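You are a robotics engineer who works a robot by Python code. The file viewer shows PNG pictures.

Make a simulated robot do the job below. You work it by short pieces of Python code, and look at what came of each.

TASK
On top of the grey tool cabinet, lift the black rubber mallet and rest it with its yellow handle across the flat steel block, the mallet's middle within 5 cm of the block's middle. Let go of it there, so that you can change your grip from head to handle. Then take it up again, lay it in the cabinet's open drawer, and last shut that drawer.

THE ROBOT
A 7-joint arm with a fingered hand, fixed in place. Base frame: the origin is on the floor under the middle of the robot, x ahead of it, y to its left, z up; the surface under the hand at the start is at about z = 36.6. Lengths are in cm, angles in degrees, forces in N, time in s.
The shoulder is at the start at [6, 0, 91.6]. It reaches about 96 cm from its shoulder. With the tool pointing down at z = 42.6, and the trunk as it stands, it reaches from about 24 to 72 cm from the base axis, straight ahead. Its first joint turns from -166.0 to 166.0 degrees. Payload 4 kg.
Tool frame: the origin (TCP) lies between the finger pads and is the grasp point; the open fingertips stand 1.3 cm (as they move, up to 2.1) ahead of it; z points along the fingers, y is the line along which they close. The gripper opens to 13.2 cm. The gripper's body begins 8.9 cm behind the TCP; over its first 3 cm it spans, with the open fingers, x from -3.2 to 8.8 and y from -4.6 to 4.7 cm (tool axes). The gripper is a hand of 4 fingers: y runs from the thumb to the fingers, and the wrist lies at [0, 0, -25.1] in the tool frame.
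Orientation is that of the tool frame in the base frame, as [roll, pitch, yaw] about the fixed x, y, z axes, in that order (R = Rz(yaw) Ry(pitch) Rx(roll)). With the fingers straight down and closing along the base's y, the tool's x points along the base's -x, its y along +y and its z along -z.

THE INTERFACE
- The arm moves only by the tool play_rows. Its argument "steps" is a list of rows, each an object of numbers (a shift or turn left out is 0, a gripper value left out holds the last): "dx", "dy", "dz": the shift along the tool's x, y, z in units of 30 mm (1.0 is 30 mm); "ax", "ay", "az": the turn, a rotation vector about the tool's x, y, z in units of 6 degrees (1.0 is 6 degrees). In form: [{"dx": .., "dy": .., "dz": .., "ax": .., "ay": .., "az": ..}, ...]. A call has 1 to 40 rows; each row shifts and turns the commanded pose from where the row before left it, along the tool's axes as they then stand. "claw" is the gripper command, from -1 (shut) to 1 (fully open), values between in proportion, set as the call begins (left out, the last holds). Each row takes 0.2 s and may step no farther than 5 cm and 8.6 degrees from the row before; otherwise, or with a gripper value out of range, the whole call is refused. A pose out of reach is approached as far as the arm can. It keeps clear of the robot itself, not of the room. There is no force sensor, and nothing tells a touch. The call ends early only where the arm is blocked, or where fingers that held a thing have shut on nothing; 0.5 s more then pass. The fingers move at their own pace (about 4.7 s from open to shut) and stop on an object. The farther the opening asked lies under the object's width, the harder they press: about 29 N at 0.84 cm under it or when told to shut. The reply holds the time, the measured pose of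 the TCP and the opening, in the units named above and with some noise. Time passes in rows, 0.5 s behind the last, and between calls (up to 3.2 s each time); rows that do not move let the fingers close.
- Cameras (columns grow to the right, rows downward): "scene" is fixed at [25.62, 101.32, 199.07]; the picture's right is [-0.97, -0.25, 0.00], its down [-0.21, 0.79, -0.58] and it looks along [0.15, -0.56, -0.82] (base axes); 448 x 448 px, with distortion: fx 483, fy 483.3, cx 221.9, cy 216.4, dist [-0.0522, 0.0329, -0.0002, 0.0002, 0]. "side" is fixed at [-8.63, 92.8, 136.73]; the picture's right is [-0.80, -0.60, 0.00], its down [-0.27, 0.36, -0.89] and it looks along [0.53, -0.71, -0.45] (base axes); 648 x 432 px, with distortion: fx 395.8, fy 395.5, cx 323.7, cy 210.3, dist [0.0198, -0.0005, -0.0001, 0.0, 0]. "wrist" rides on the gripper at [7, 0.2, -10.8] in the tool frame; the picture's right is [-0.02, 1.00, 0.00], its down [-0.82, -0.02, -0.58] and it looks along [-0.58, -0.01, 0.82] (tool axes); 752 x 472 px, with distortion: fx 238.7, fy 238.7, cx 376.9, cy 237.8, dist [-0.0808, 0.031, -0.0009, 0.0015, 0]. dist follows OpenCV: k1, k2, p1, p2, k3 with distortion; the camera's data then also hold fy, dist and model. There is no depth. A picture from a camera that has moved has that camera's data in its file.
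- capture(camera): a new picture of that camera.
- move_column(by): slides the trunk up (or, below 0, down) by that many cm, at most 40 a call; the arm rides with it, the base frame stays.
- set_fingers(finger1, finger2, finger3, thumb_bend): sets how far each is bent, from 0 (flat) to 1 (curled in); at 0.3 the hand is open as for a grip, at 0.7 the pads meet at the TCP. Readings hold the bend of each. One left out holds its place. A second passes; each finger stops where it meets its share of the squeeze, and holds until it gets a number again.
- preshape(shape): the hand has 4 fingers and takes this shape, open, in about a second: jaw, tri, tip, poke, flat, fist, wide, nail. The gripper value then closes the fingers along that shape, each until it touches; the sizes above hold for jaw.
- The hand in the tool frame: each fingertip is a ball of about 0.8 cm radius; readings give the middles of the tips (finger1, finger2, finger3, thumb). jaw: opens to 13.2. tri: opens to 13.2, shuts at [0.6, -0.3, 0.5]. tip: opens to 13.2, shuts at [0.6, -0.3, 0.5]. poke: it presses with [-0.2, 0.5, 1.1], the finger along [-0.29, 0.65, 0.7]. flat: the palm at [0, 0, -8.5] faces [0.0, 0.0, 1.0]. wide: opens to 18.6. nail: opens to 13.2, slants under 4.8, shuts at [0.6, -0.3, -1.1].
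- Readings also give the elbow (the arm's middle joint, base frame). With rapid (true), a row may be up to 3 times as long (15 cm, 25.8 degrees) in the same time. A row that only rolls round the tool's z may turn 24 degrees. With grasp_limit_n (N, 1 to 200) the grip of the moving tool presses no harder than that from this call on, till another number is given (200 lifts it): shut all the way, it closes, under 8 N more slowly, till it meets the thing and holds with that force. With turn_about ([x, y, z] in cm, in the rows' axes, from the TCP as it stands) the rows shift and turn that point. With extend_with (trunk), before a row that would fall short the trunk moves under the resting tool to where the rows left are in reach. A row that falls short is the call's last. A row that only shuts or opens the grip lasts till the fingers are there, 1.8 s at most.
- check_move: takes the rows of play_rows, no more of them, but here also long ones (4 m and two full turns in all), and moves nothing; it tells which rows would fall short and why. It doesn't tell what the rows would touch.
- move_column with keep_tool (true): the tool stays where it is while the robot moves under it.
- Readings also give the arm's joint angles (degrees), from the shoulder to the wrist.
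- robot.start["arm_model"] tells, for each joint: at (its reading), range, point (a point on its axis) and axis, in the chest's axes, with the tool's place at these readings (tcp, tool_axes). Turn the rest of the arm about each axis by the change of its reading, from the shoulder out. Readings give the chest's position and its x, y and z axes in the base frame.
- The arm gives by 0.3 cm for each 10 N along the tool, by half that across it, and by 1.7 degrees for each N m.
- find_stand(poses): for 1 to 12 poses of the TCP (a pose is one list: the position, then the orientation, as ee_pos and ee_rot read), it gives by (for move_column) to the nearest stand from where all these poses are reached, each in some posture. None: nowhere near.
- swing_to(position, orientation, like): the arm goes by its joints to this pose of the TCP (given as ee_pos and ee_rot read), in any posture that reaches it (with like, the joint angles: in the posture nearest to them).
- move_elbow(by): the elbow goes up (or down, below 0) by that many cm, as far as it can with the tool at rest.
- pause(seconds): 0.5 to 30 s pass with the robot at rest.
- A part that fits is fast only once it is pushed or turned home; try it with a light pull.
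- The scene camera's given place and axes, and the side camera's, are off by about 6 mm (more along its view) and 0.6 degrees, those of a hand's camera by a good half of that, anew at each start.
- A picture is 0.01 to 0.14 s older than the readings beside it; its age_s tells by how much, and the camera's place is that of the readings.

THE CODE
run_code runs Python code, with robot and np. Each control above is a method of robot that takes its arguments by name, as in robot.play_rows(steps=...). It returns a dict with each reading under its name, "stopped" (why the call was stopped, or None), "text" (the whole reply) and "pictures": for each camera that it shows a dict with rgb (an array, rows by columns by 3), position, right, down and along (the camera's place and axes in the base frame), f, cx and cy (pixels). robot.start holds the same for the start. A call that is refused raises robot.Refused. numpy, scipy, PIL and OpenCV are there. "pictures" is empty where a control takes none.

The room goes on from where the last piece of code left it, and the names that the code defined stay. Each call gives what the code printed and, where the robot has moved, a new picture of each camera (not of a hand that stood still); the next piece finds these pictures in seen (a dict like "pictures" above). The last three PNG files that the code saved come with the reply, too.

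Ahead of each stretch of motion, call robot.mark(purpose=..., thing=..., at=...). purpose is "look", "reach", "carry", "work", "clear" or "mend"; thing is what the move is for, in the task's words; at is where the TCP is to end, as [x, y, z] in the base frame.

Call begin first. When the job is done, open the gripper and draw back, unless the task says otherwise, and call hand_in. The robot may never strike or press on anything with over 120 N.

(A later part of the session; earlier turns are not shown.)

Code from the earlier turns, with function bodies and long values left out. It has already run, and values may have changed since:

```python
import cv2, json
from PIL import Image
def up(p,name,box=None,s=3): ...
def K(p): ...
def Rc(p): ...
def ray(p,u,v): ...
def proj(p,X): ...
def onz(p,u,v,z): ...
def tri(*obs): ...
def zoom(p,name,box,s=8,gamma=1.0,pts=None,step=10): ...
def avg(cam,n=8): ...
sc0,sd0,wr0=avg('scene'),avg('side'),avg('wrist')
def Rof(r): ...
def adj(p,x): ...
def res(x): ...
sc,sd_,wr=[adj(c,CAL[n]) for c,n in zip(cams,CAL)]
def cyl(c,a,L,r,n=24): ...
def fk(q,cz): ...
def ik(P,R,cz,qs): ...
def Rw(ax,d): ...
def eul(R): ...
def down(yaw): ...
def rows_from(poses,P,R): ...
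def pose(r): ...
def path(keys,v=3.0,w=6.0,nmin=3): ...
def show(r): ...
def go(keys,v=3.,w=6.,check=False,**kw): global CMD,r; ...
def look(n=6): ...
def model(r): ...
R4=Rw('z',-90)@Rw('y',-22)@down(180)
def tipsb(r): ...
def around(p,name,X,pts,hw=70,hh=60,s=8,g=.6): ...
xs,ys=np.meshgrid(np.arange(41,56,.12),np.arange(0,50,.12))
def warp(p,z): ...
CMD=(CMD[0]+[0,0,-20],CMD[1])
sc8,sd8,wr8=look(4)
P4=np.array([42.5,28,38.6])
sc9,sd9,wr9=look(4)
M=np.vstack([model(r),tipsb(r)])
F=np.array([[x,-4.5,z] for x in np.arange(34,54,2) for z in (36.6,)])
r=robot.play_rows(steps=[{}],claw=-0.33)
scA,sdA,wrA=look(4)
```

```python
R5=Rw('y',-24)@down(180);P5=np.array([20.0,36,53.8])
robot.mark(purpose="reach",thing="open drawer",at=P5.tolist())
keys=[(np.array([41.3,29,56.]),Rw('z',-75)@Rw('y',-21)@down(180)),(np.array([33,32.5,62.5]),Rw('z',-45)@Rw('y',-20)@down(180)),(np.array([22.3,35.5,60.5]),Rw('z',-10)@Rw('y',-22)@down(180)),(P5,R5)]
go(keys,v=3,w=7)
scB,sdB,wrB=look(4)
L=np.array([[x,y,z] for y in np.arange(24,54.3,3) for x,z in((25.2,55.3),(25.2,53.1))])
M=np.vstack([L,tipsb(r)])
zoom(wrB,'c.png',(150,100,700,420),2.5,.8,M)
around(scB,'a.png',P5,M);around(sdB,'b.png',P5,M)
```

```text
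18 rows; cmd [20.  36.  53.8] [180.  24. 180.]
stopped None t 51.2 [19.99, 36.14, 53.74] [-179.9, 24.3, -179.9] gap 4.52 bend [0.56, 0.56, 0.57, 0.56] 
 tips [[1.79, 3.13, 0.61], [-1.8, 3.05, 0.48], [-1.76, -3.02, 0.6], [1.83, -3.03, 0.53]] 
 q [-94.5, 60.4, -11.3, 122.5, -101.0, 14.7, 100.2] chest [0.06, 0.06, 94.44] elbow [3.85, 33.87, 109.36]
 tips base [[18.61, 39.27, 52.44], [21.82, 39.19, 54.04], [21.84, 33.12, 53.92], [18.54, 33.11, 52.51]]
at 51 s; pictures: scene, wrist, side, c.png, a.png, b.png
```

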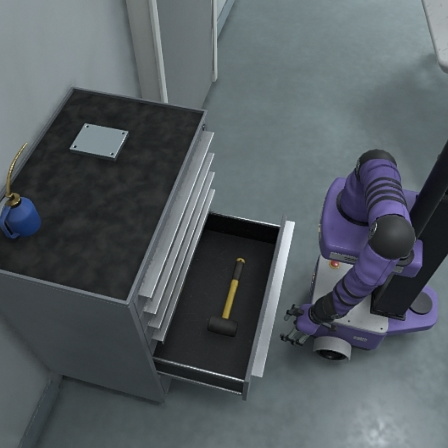

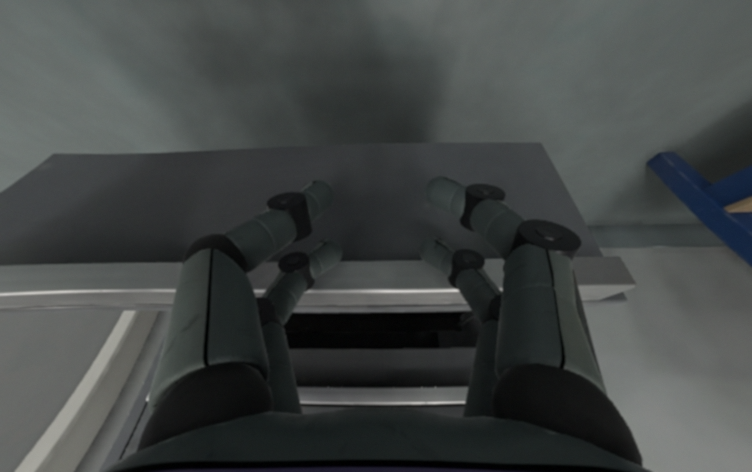

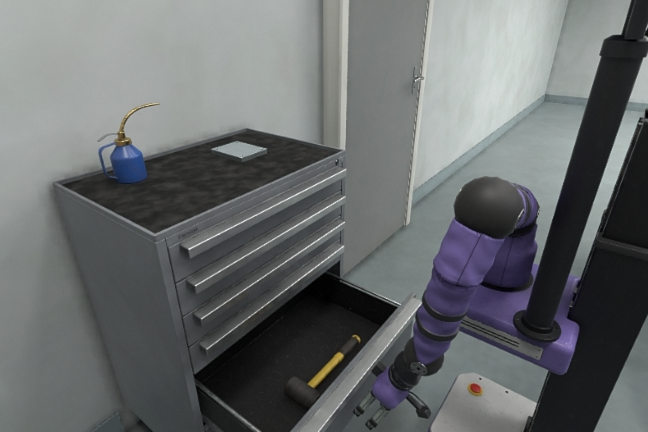

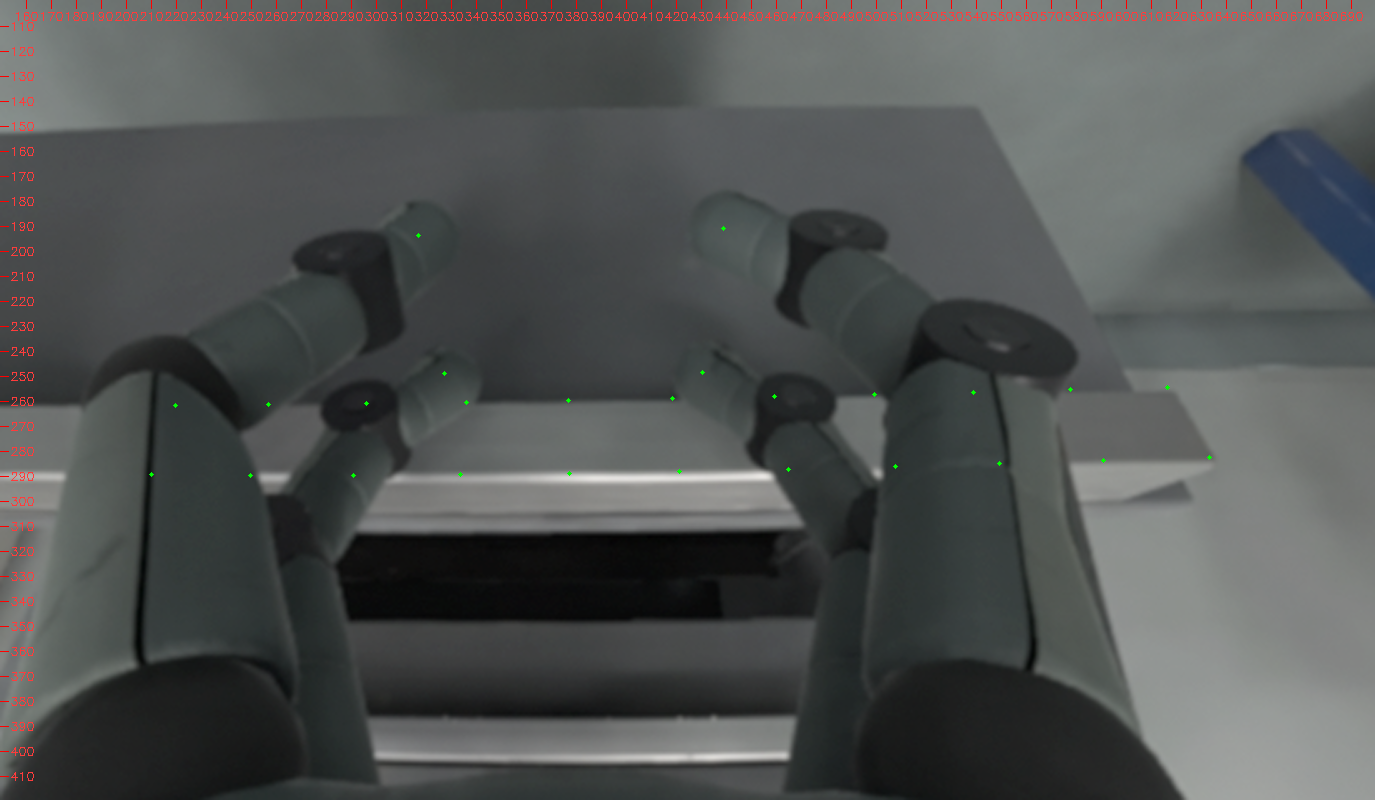

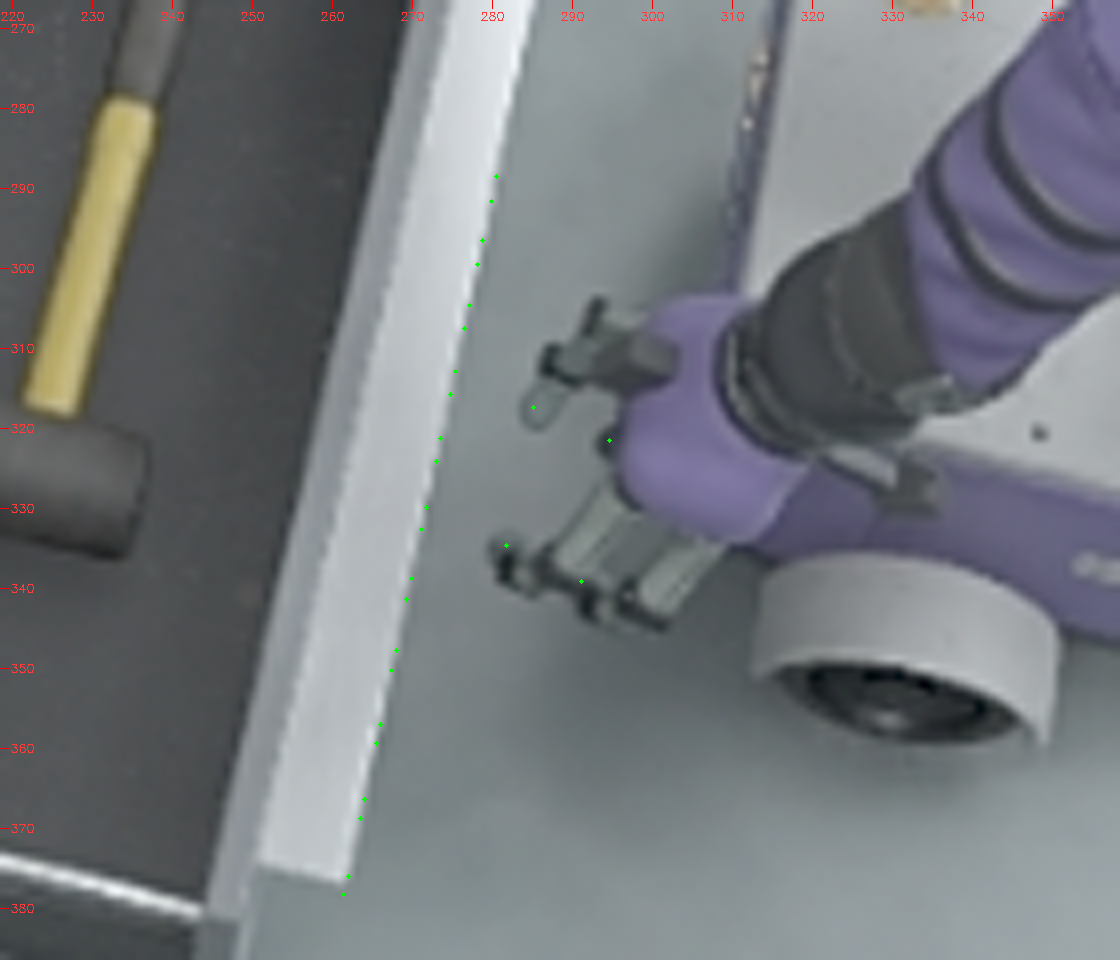

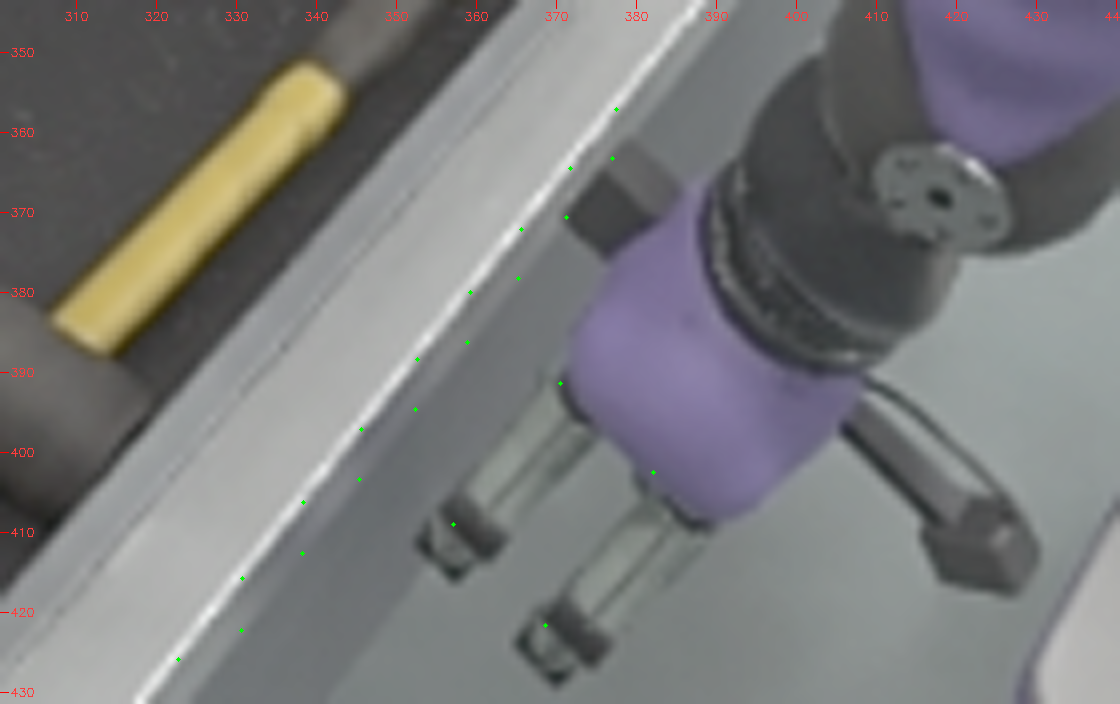

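```python
tipt=np.array([-1.8,0,.53])
def push(x,t,z=54.15):
    R=Rw('y',-t)@down(180);return (np.array([x,36,z])-R@tipt,R)
robot.mark(purpose="work",thing="open drawer",at=push(54.8,35)[0].round(1).tolist())
go([push(24.4,26),push(45,35),push(53.6,35)],v=1.3,w=3)
scC,sdC,wrC=look(4)
L=np.array([[x,y,z] for y in np.linspace(-4.15,54.2,13) for x,z in((55.4,55.3),(55.4,53.1),(55.4,64.5))])
M=np.vstack([L,tipsb(r)])
zoom(wrC,'c.png',(100,100,700,470),2.5,.8,M)
around(scC,'a.png',[55,40,55],M);zoom(sdC,'b.png',(170,230,370,432),6,.7,M)
```

```text
28 rows; cmd [51.82 36.   53.55] [180.  35. 180.]
stopped None t 57.3 [51.87, 36.06, 53.61] [-179.8, 35.0, -179.7] gap 4.47 bend [0.56, 0.56, 0.56, 0.56] 
 tips [[1.79, 3.13, 0.61], [-1.74, 2.96, 0.5], [-1.76, -3.02, 0.6], [1.83, -3.03, 0.53]] 
 q [-68.9, 71.9, -26.3, 97.4, -123.7, 7.3, 96.8] chest [-0.04, -0.09, 94.48] elbow [20.61, 33.21, 102.86]
 tips base [[50.74, 39.18, 52.07], [53.57, 39.03, 54.19], [53.67, 33.05, 54.14], [50.68, 33.02, 52.13]]
at 57 s; pictures: scene, wrist, side, c.png, a.png, b.png
```

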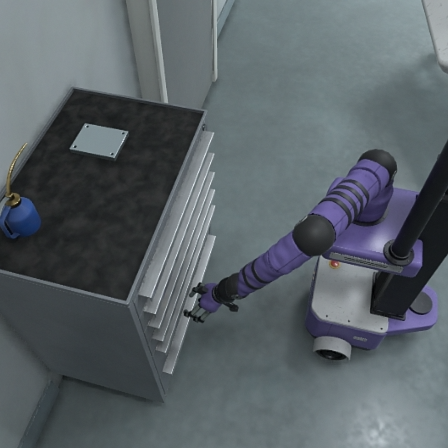

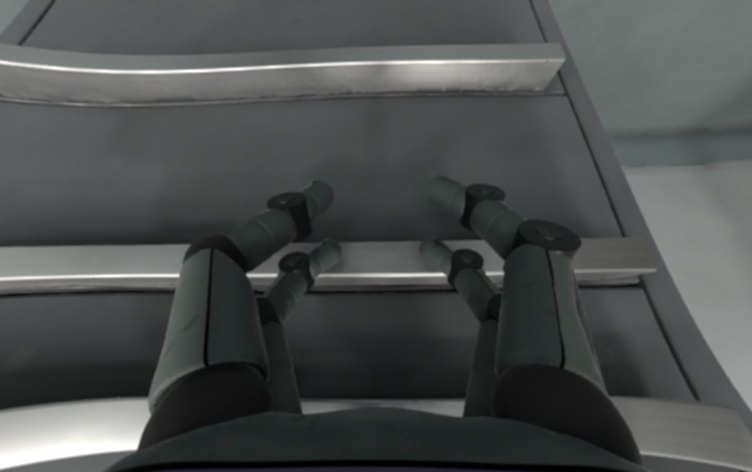

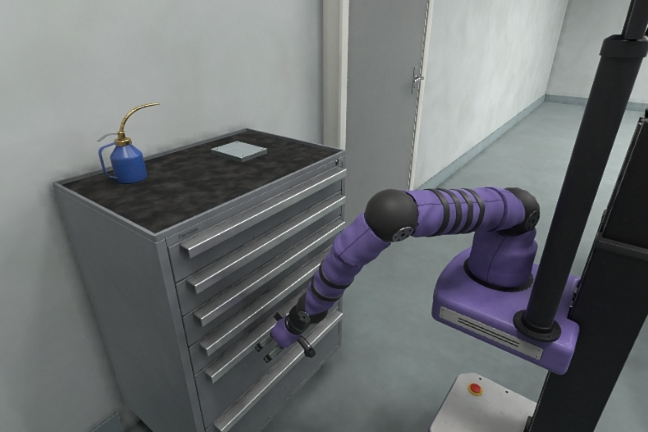

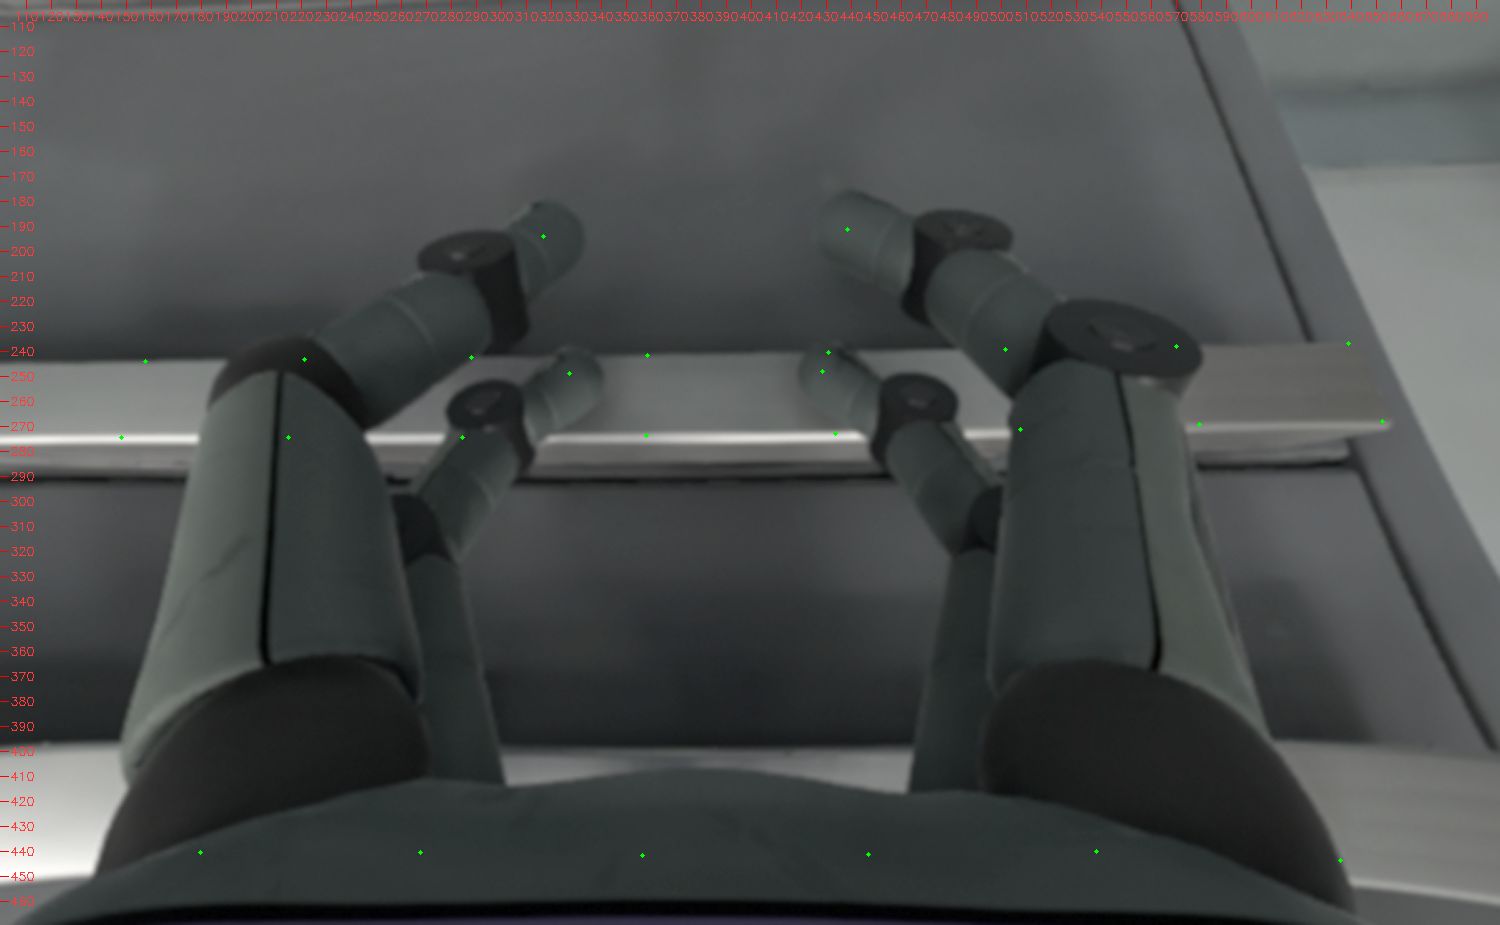

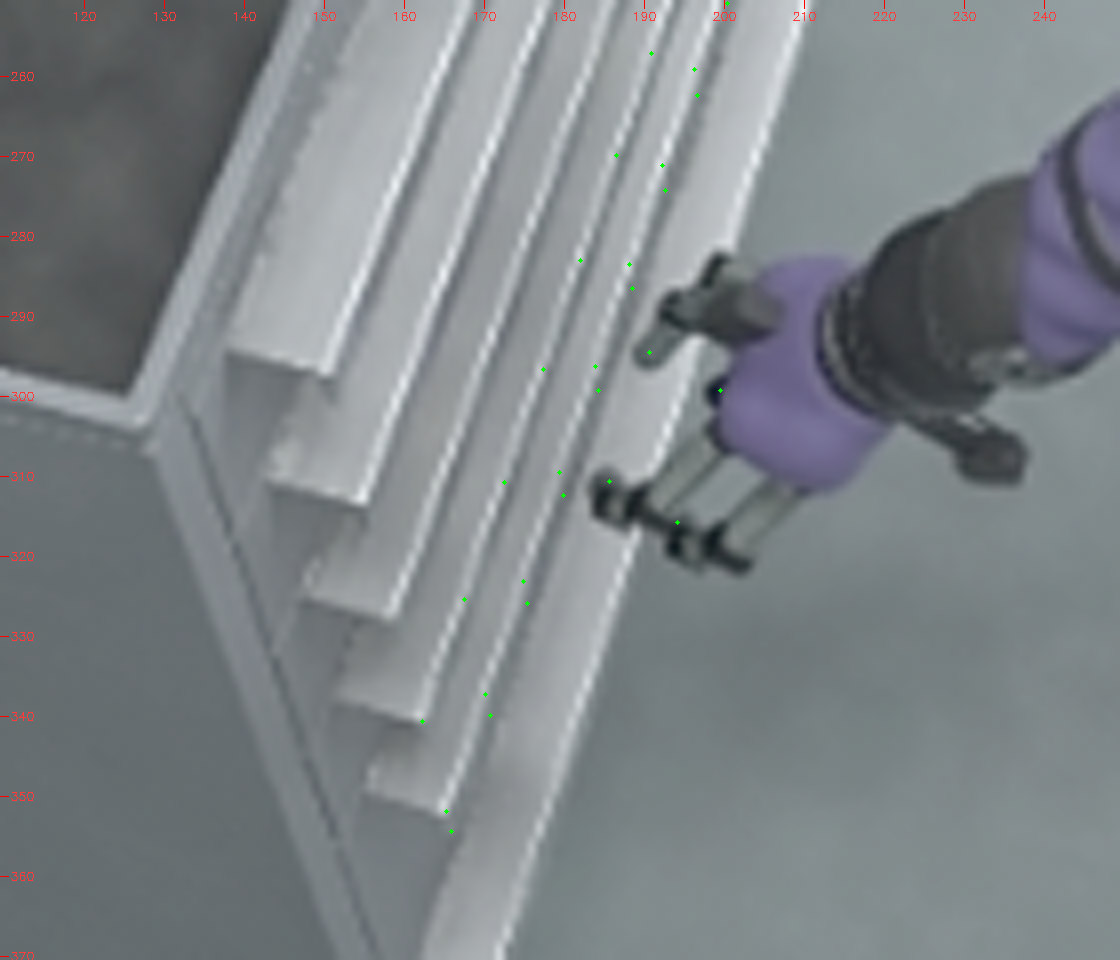

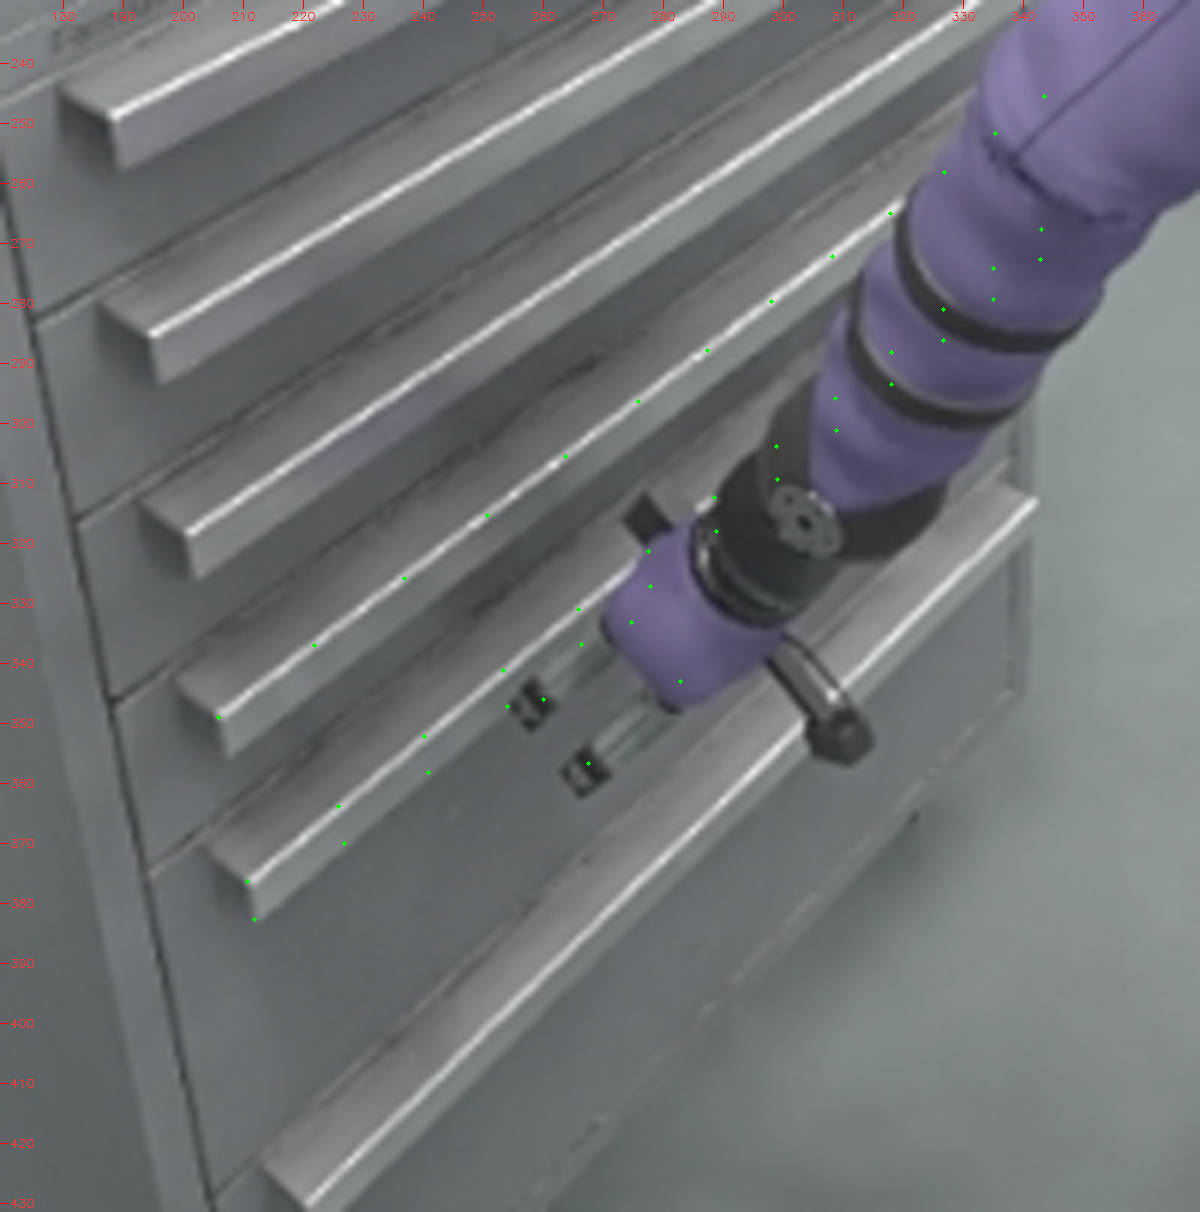

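```python
from scipy.ndimage import map_coordinates
def ridge(p,z,ys,axis):
    g=p['rgb'].astype(float).mean(2);ds=np.arange(-1.2,1.2,.02);v=[]
    for d in ds:
        X=np.c_[np.full(len(ys),55.4),ys,np.full(len(ys),z)];X[:,axis]+=d
        uv=proj(p,X);v.append(map_coordinates(g,uv[:,::-1].T,order=3).mean())
    X=np.array([55.4,ys.mean(),z]);X[axis]+=ds[np.argmax(v)];return X[[0,2]]
for z in (92.6,83.2,73.9,64.5,55.3,34.8):
    ys=np.linspace(45,52,40);a=ridge(scC,z,ys,0);b=ridge(sdC,z,ys,2)
    o1,o2=scC['position'][[0,2]],sdC['position'][[0,2]]
    t=np.linalg.solve(np.c_[a-o1,o2-b],o2-o1);print(z,(o1+t[0]*(a-o1)).round(2))
und=cv2.undistort(wrC['rgb'],K(wrC),wrC['dist']);zoom({'rgb':und},'c.png',(500,0,752,440),3,.7)
zoom(sdC,'b.png',(170,300,250,432),9,.7)
```

```text
92.6 [55.63 92.5 ]
83.2 [55.62 83.12]
73.9 [55.6  73.72]
64.5 [55.6  64.34]
55.3 [55.57 54.97]
34.8 [55.57 34.28]
at 57 s; pictures: c.png, b.png
```

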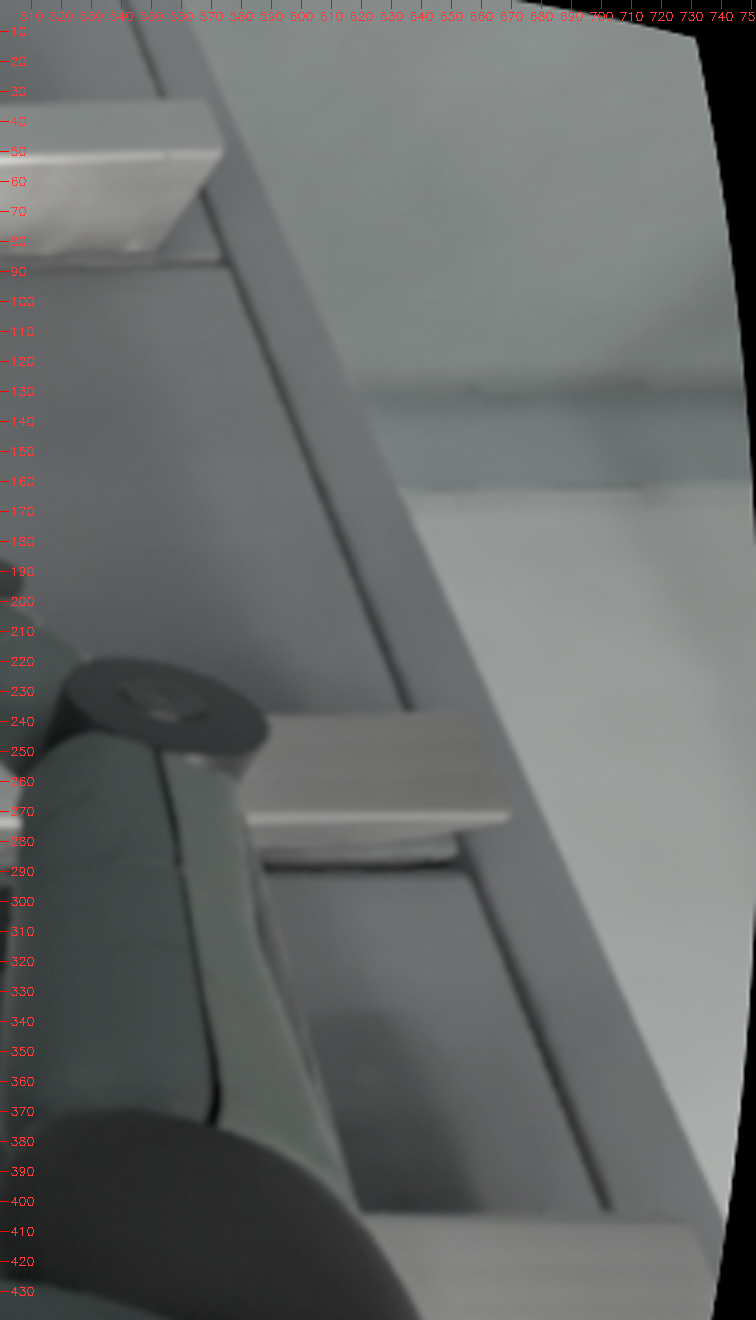

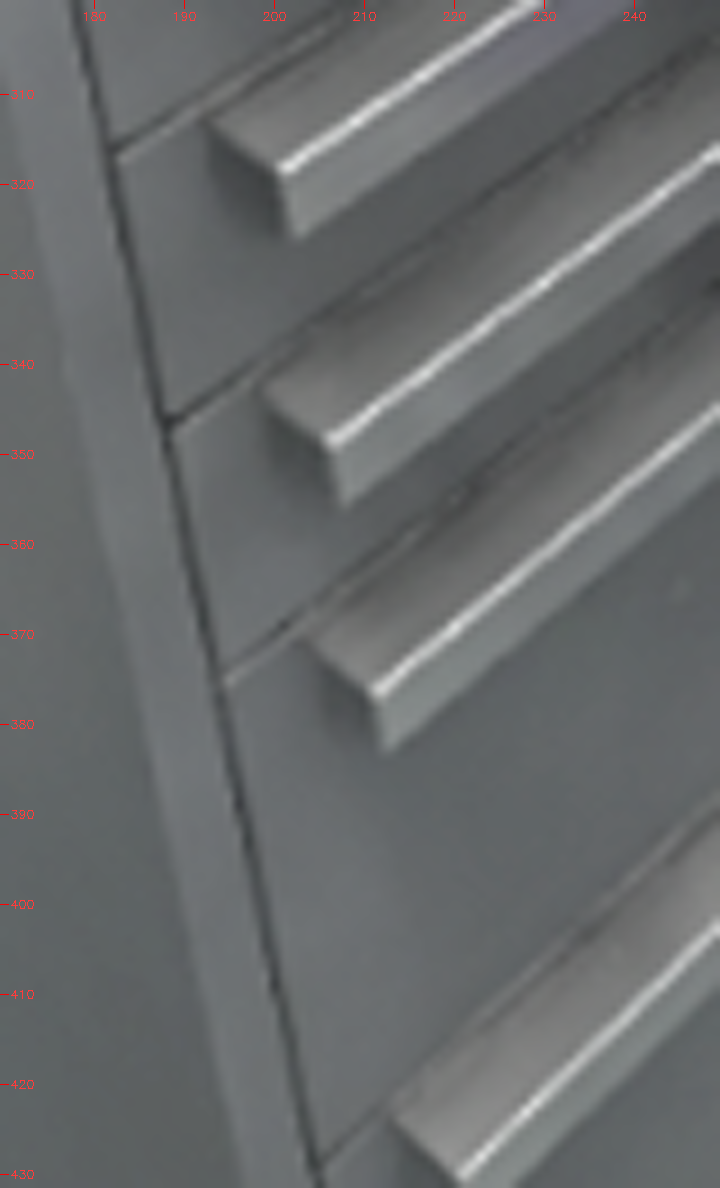

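```python
P6=np.array([39.,36,62])
robot.mark(purpose="clear",thing="drawer",at=P6.tolist())
go([(P6,Rw('y',-25)@down(180))],v=1.6,claw=1)
scD,sdD,wrD=look(4)
for z in (64.5,55.3,34.8):
    ys=np.linspace(45,52,40);a=ridge(scD,z,ys,0);b=ridge(sdD,z,ys,2)
    t=np.linalg.solve(np.c_[a-o1,o2-b],o2-o1);print(z,(o1+t[0]*(a-o1)).round(2))
Image.fromarray(np.hstack([sc0['rgb'][70:320,:220],scD['rgb'][70:320,:220]])).resize((1320,750),Image.BICUBIC).save('a.png')
```

```text
13 rows; cmd [39. 36. 62.] [180.  25. 180.]
stopped None t 60.4 [39.15, 36.07, 62.03] [-179.9, 25.2, -179.9] gap 13.13 bend [0.3, 0.3, 0.3, 0.3] 
 tips [[1.8, 7.39, 0.54], [-1.83, 7.38, 0.49], [-1.89, -7.3, 0.51], [1.77, -7.4, 0.55]] 
 q [-86.7, 56.4, -35.3, 116.2, -116.4, -6.1, 94.9] chest [-0.04, -0.09, 94.48] elbow [10.06, 32.28, 112.23]
 tips base [[37.74, 43.46, 60.76], [41.01, 43.45, 62.35], [41.08, 28.77, 62.38], [37.79, 28.67, 60.79]]
64.5 [55.6  64.34]
55.3 [55.57 54.97]
34.8 [55.57 34.31]
at 60 s; pictures: scene, wrist, side, a.png
```

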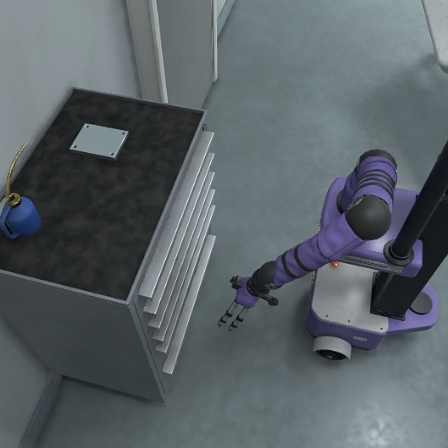

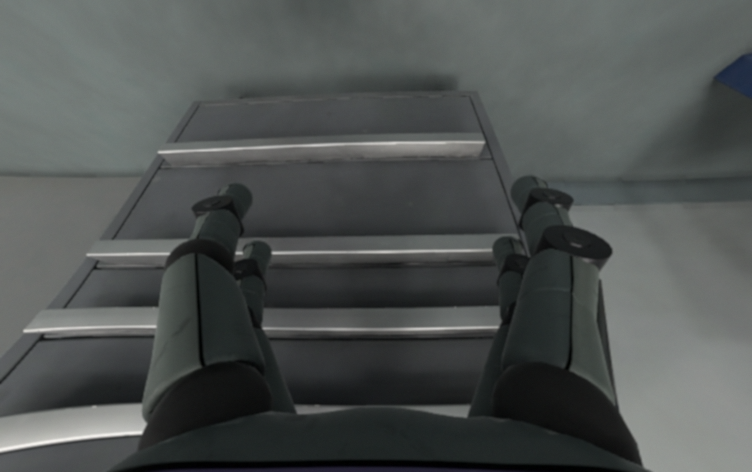

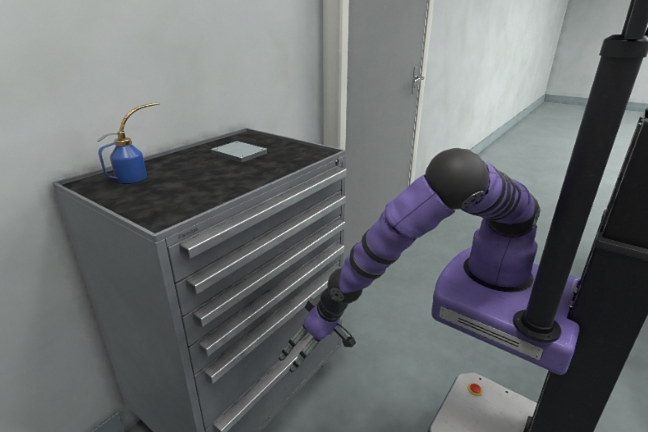

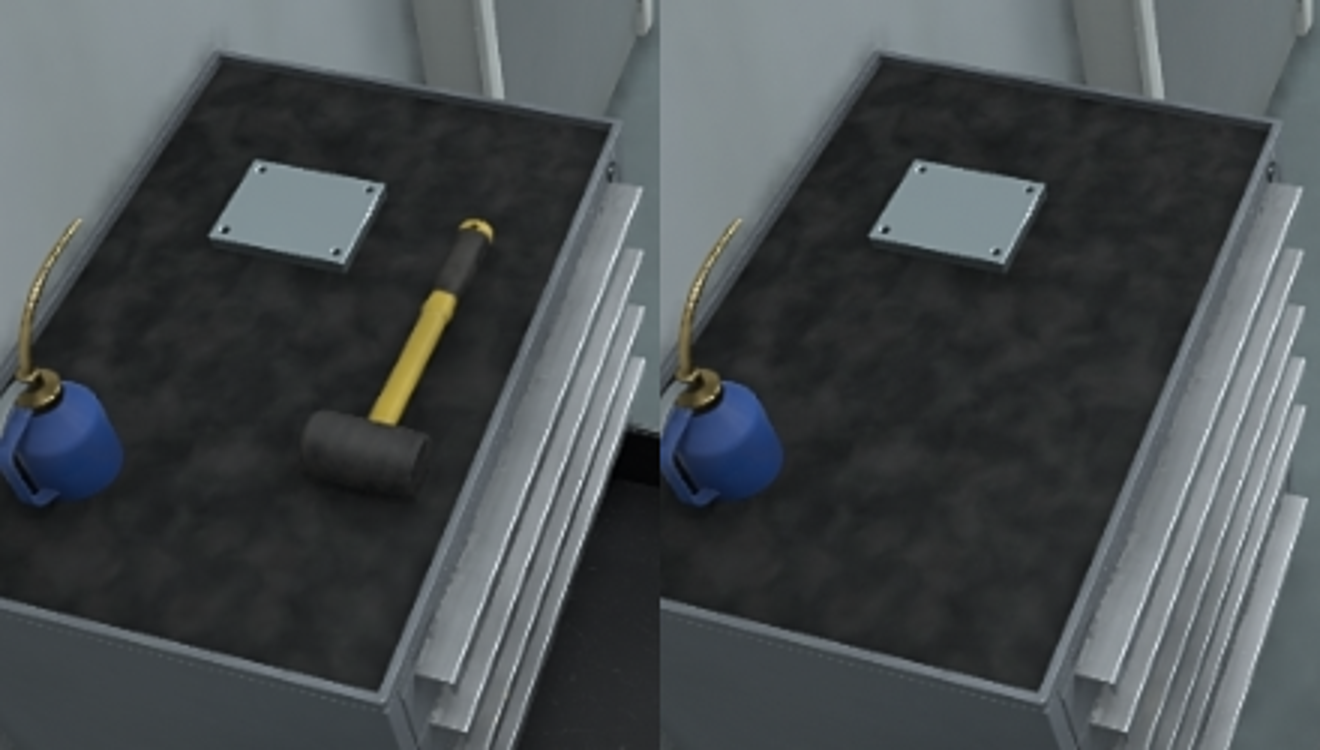

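Request:
hand_in()

```text
Handed in.
```

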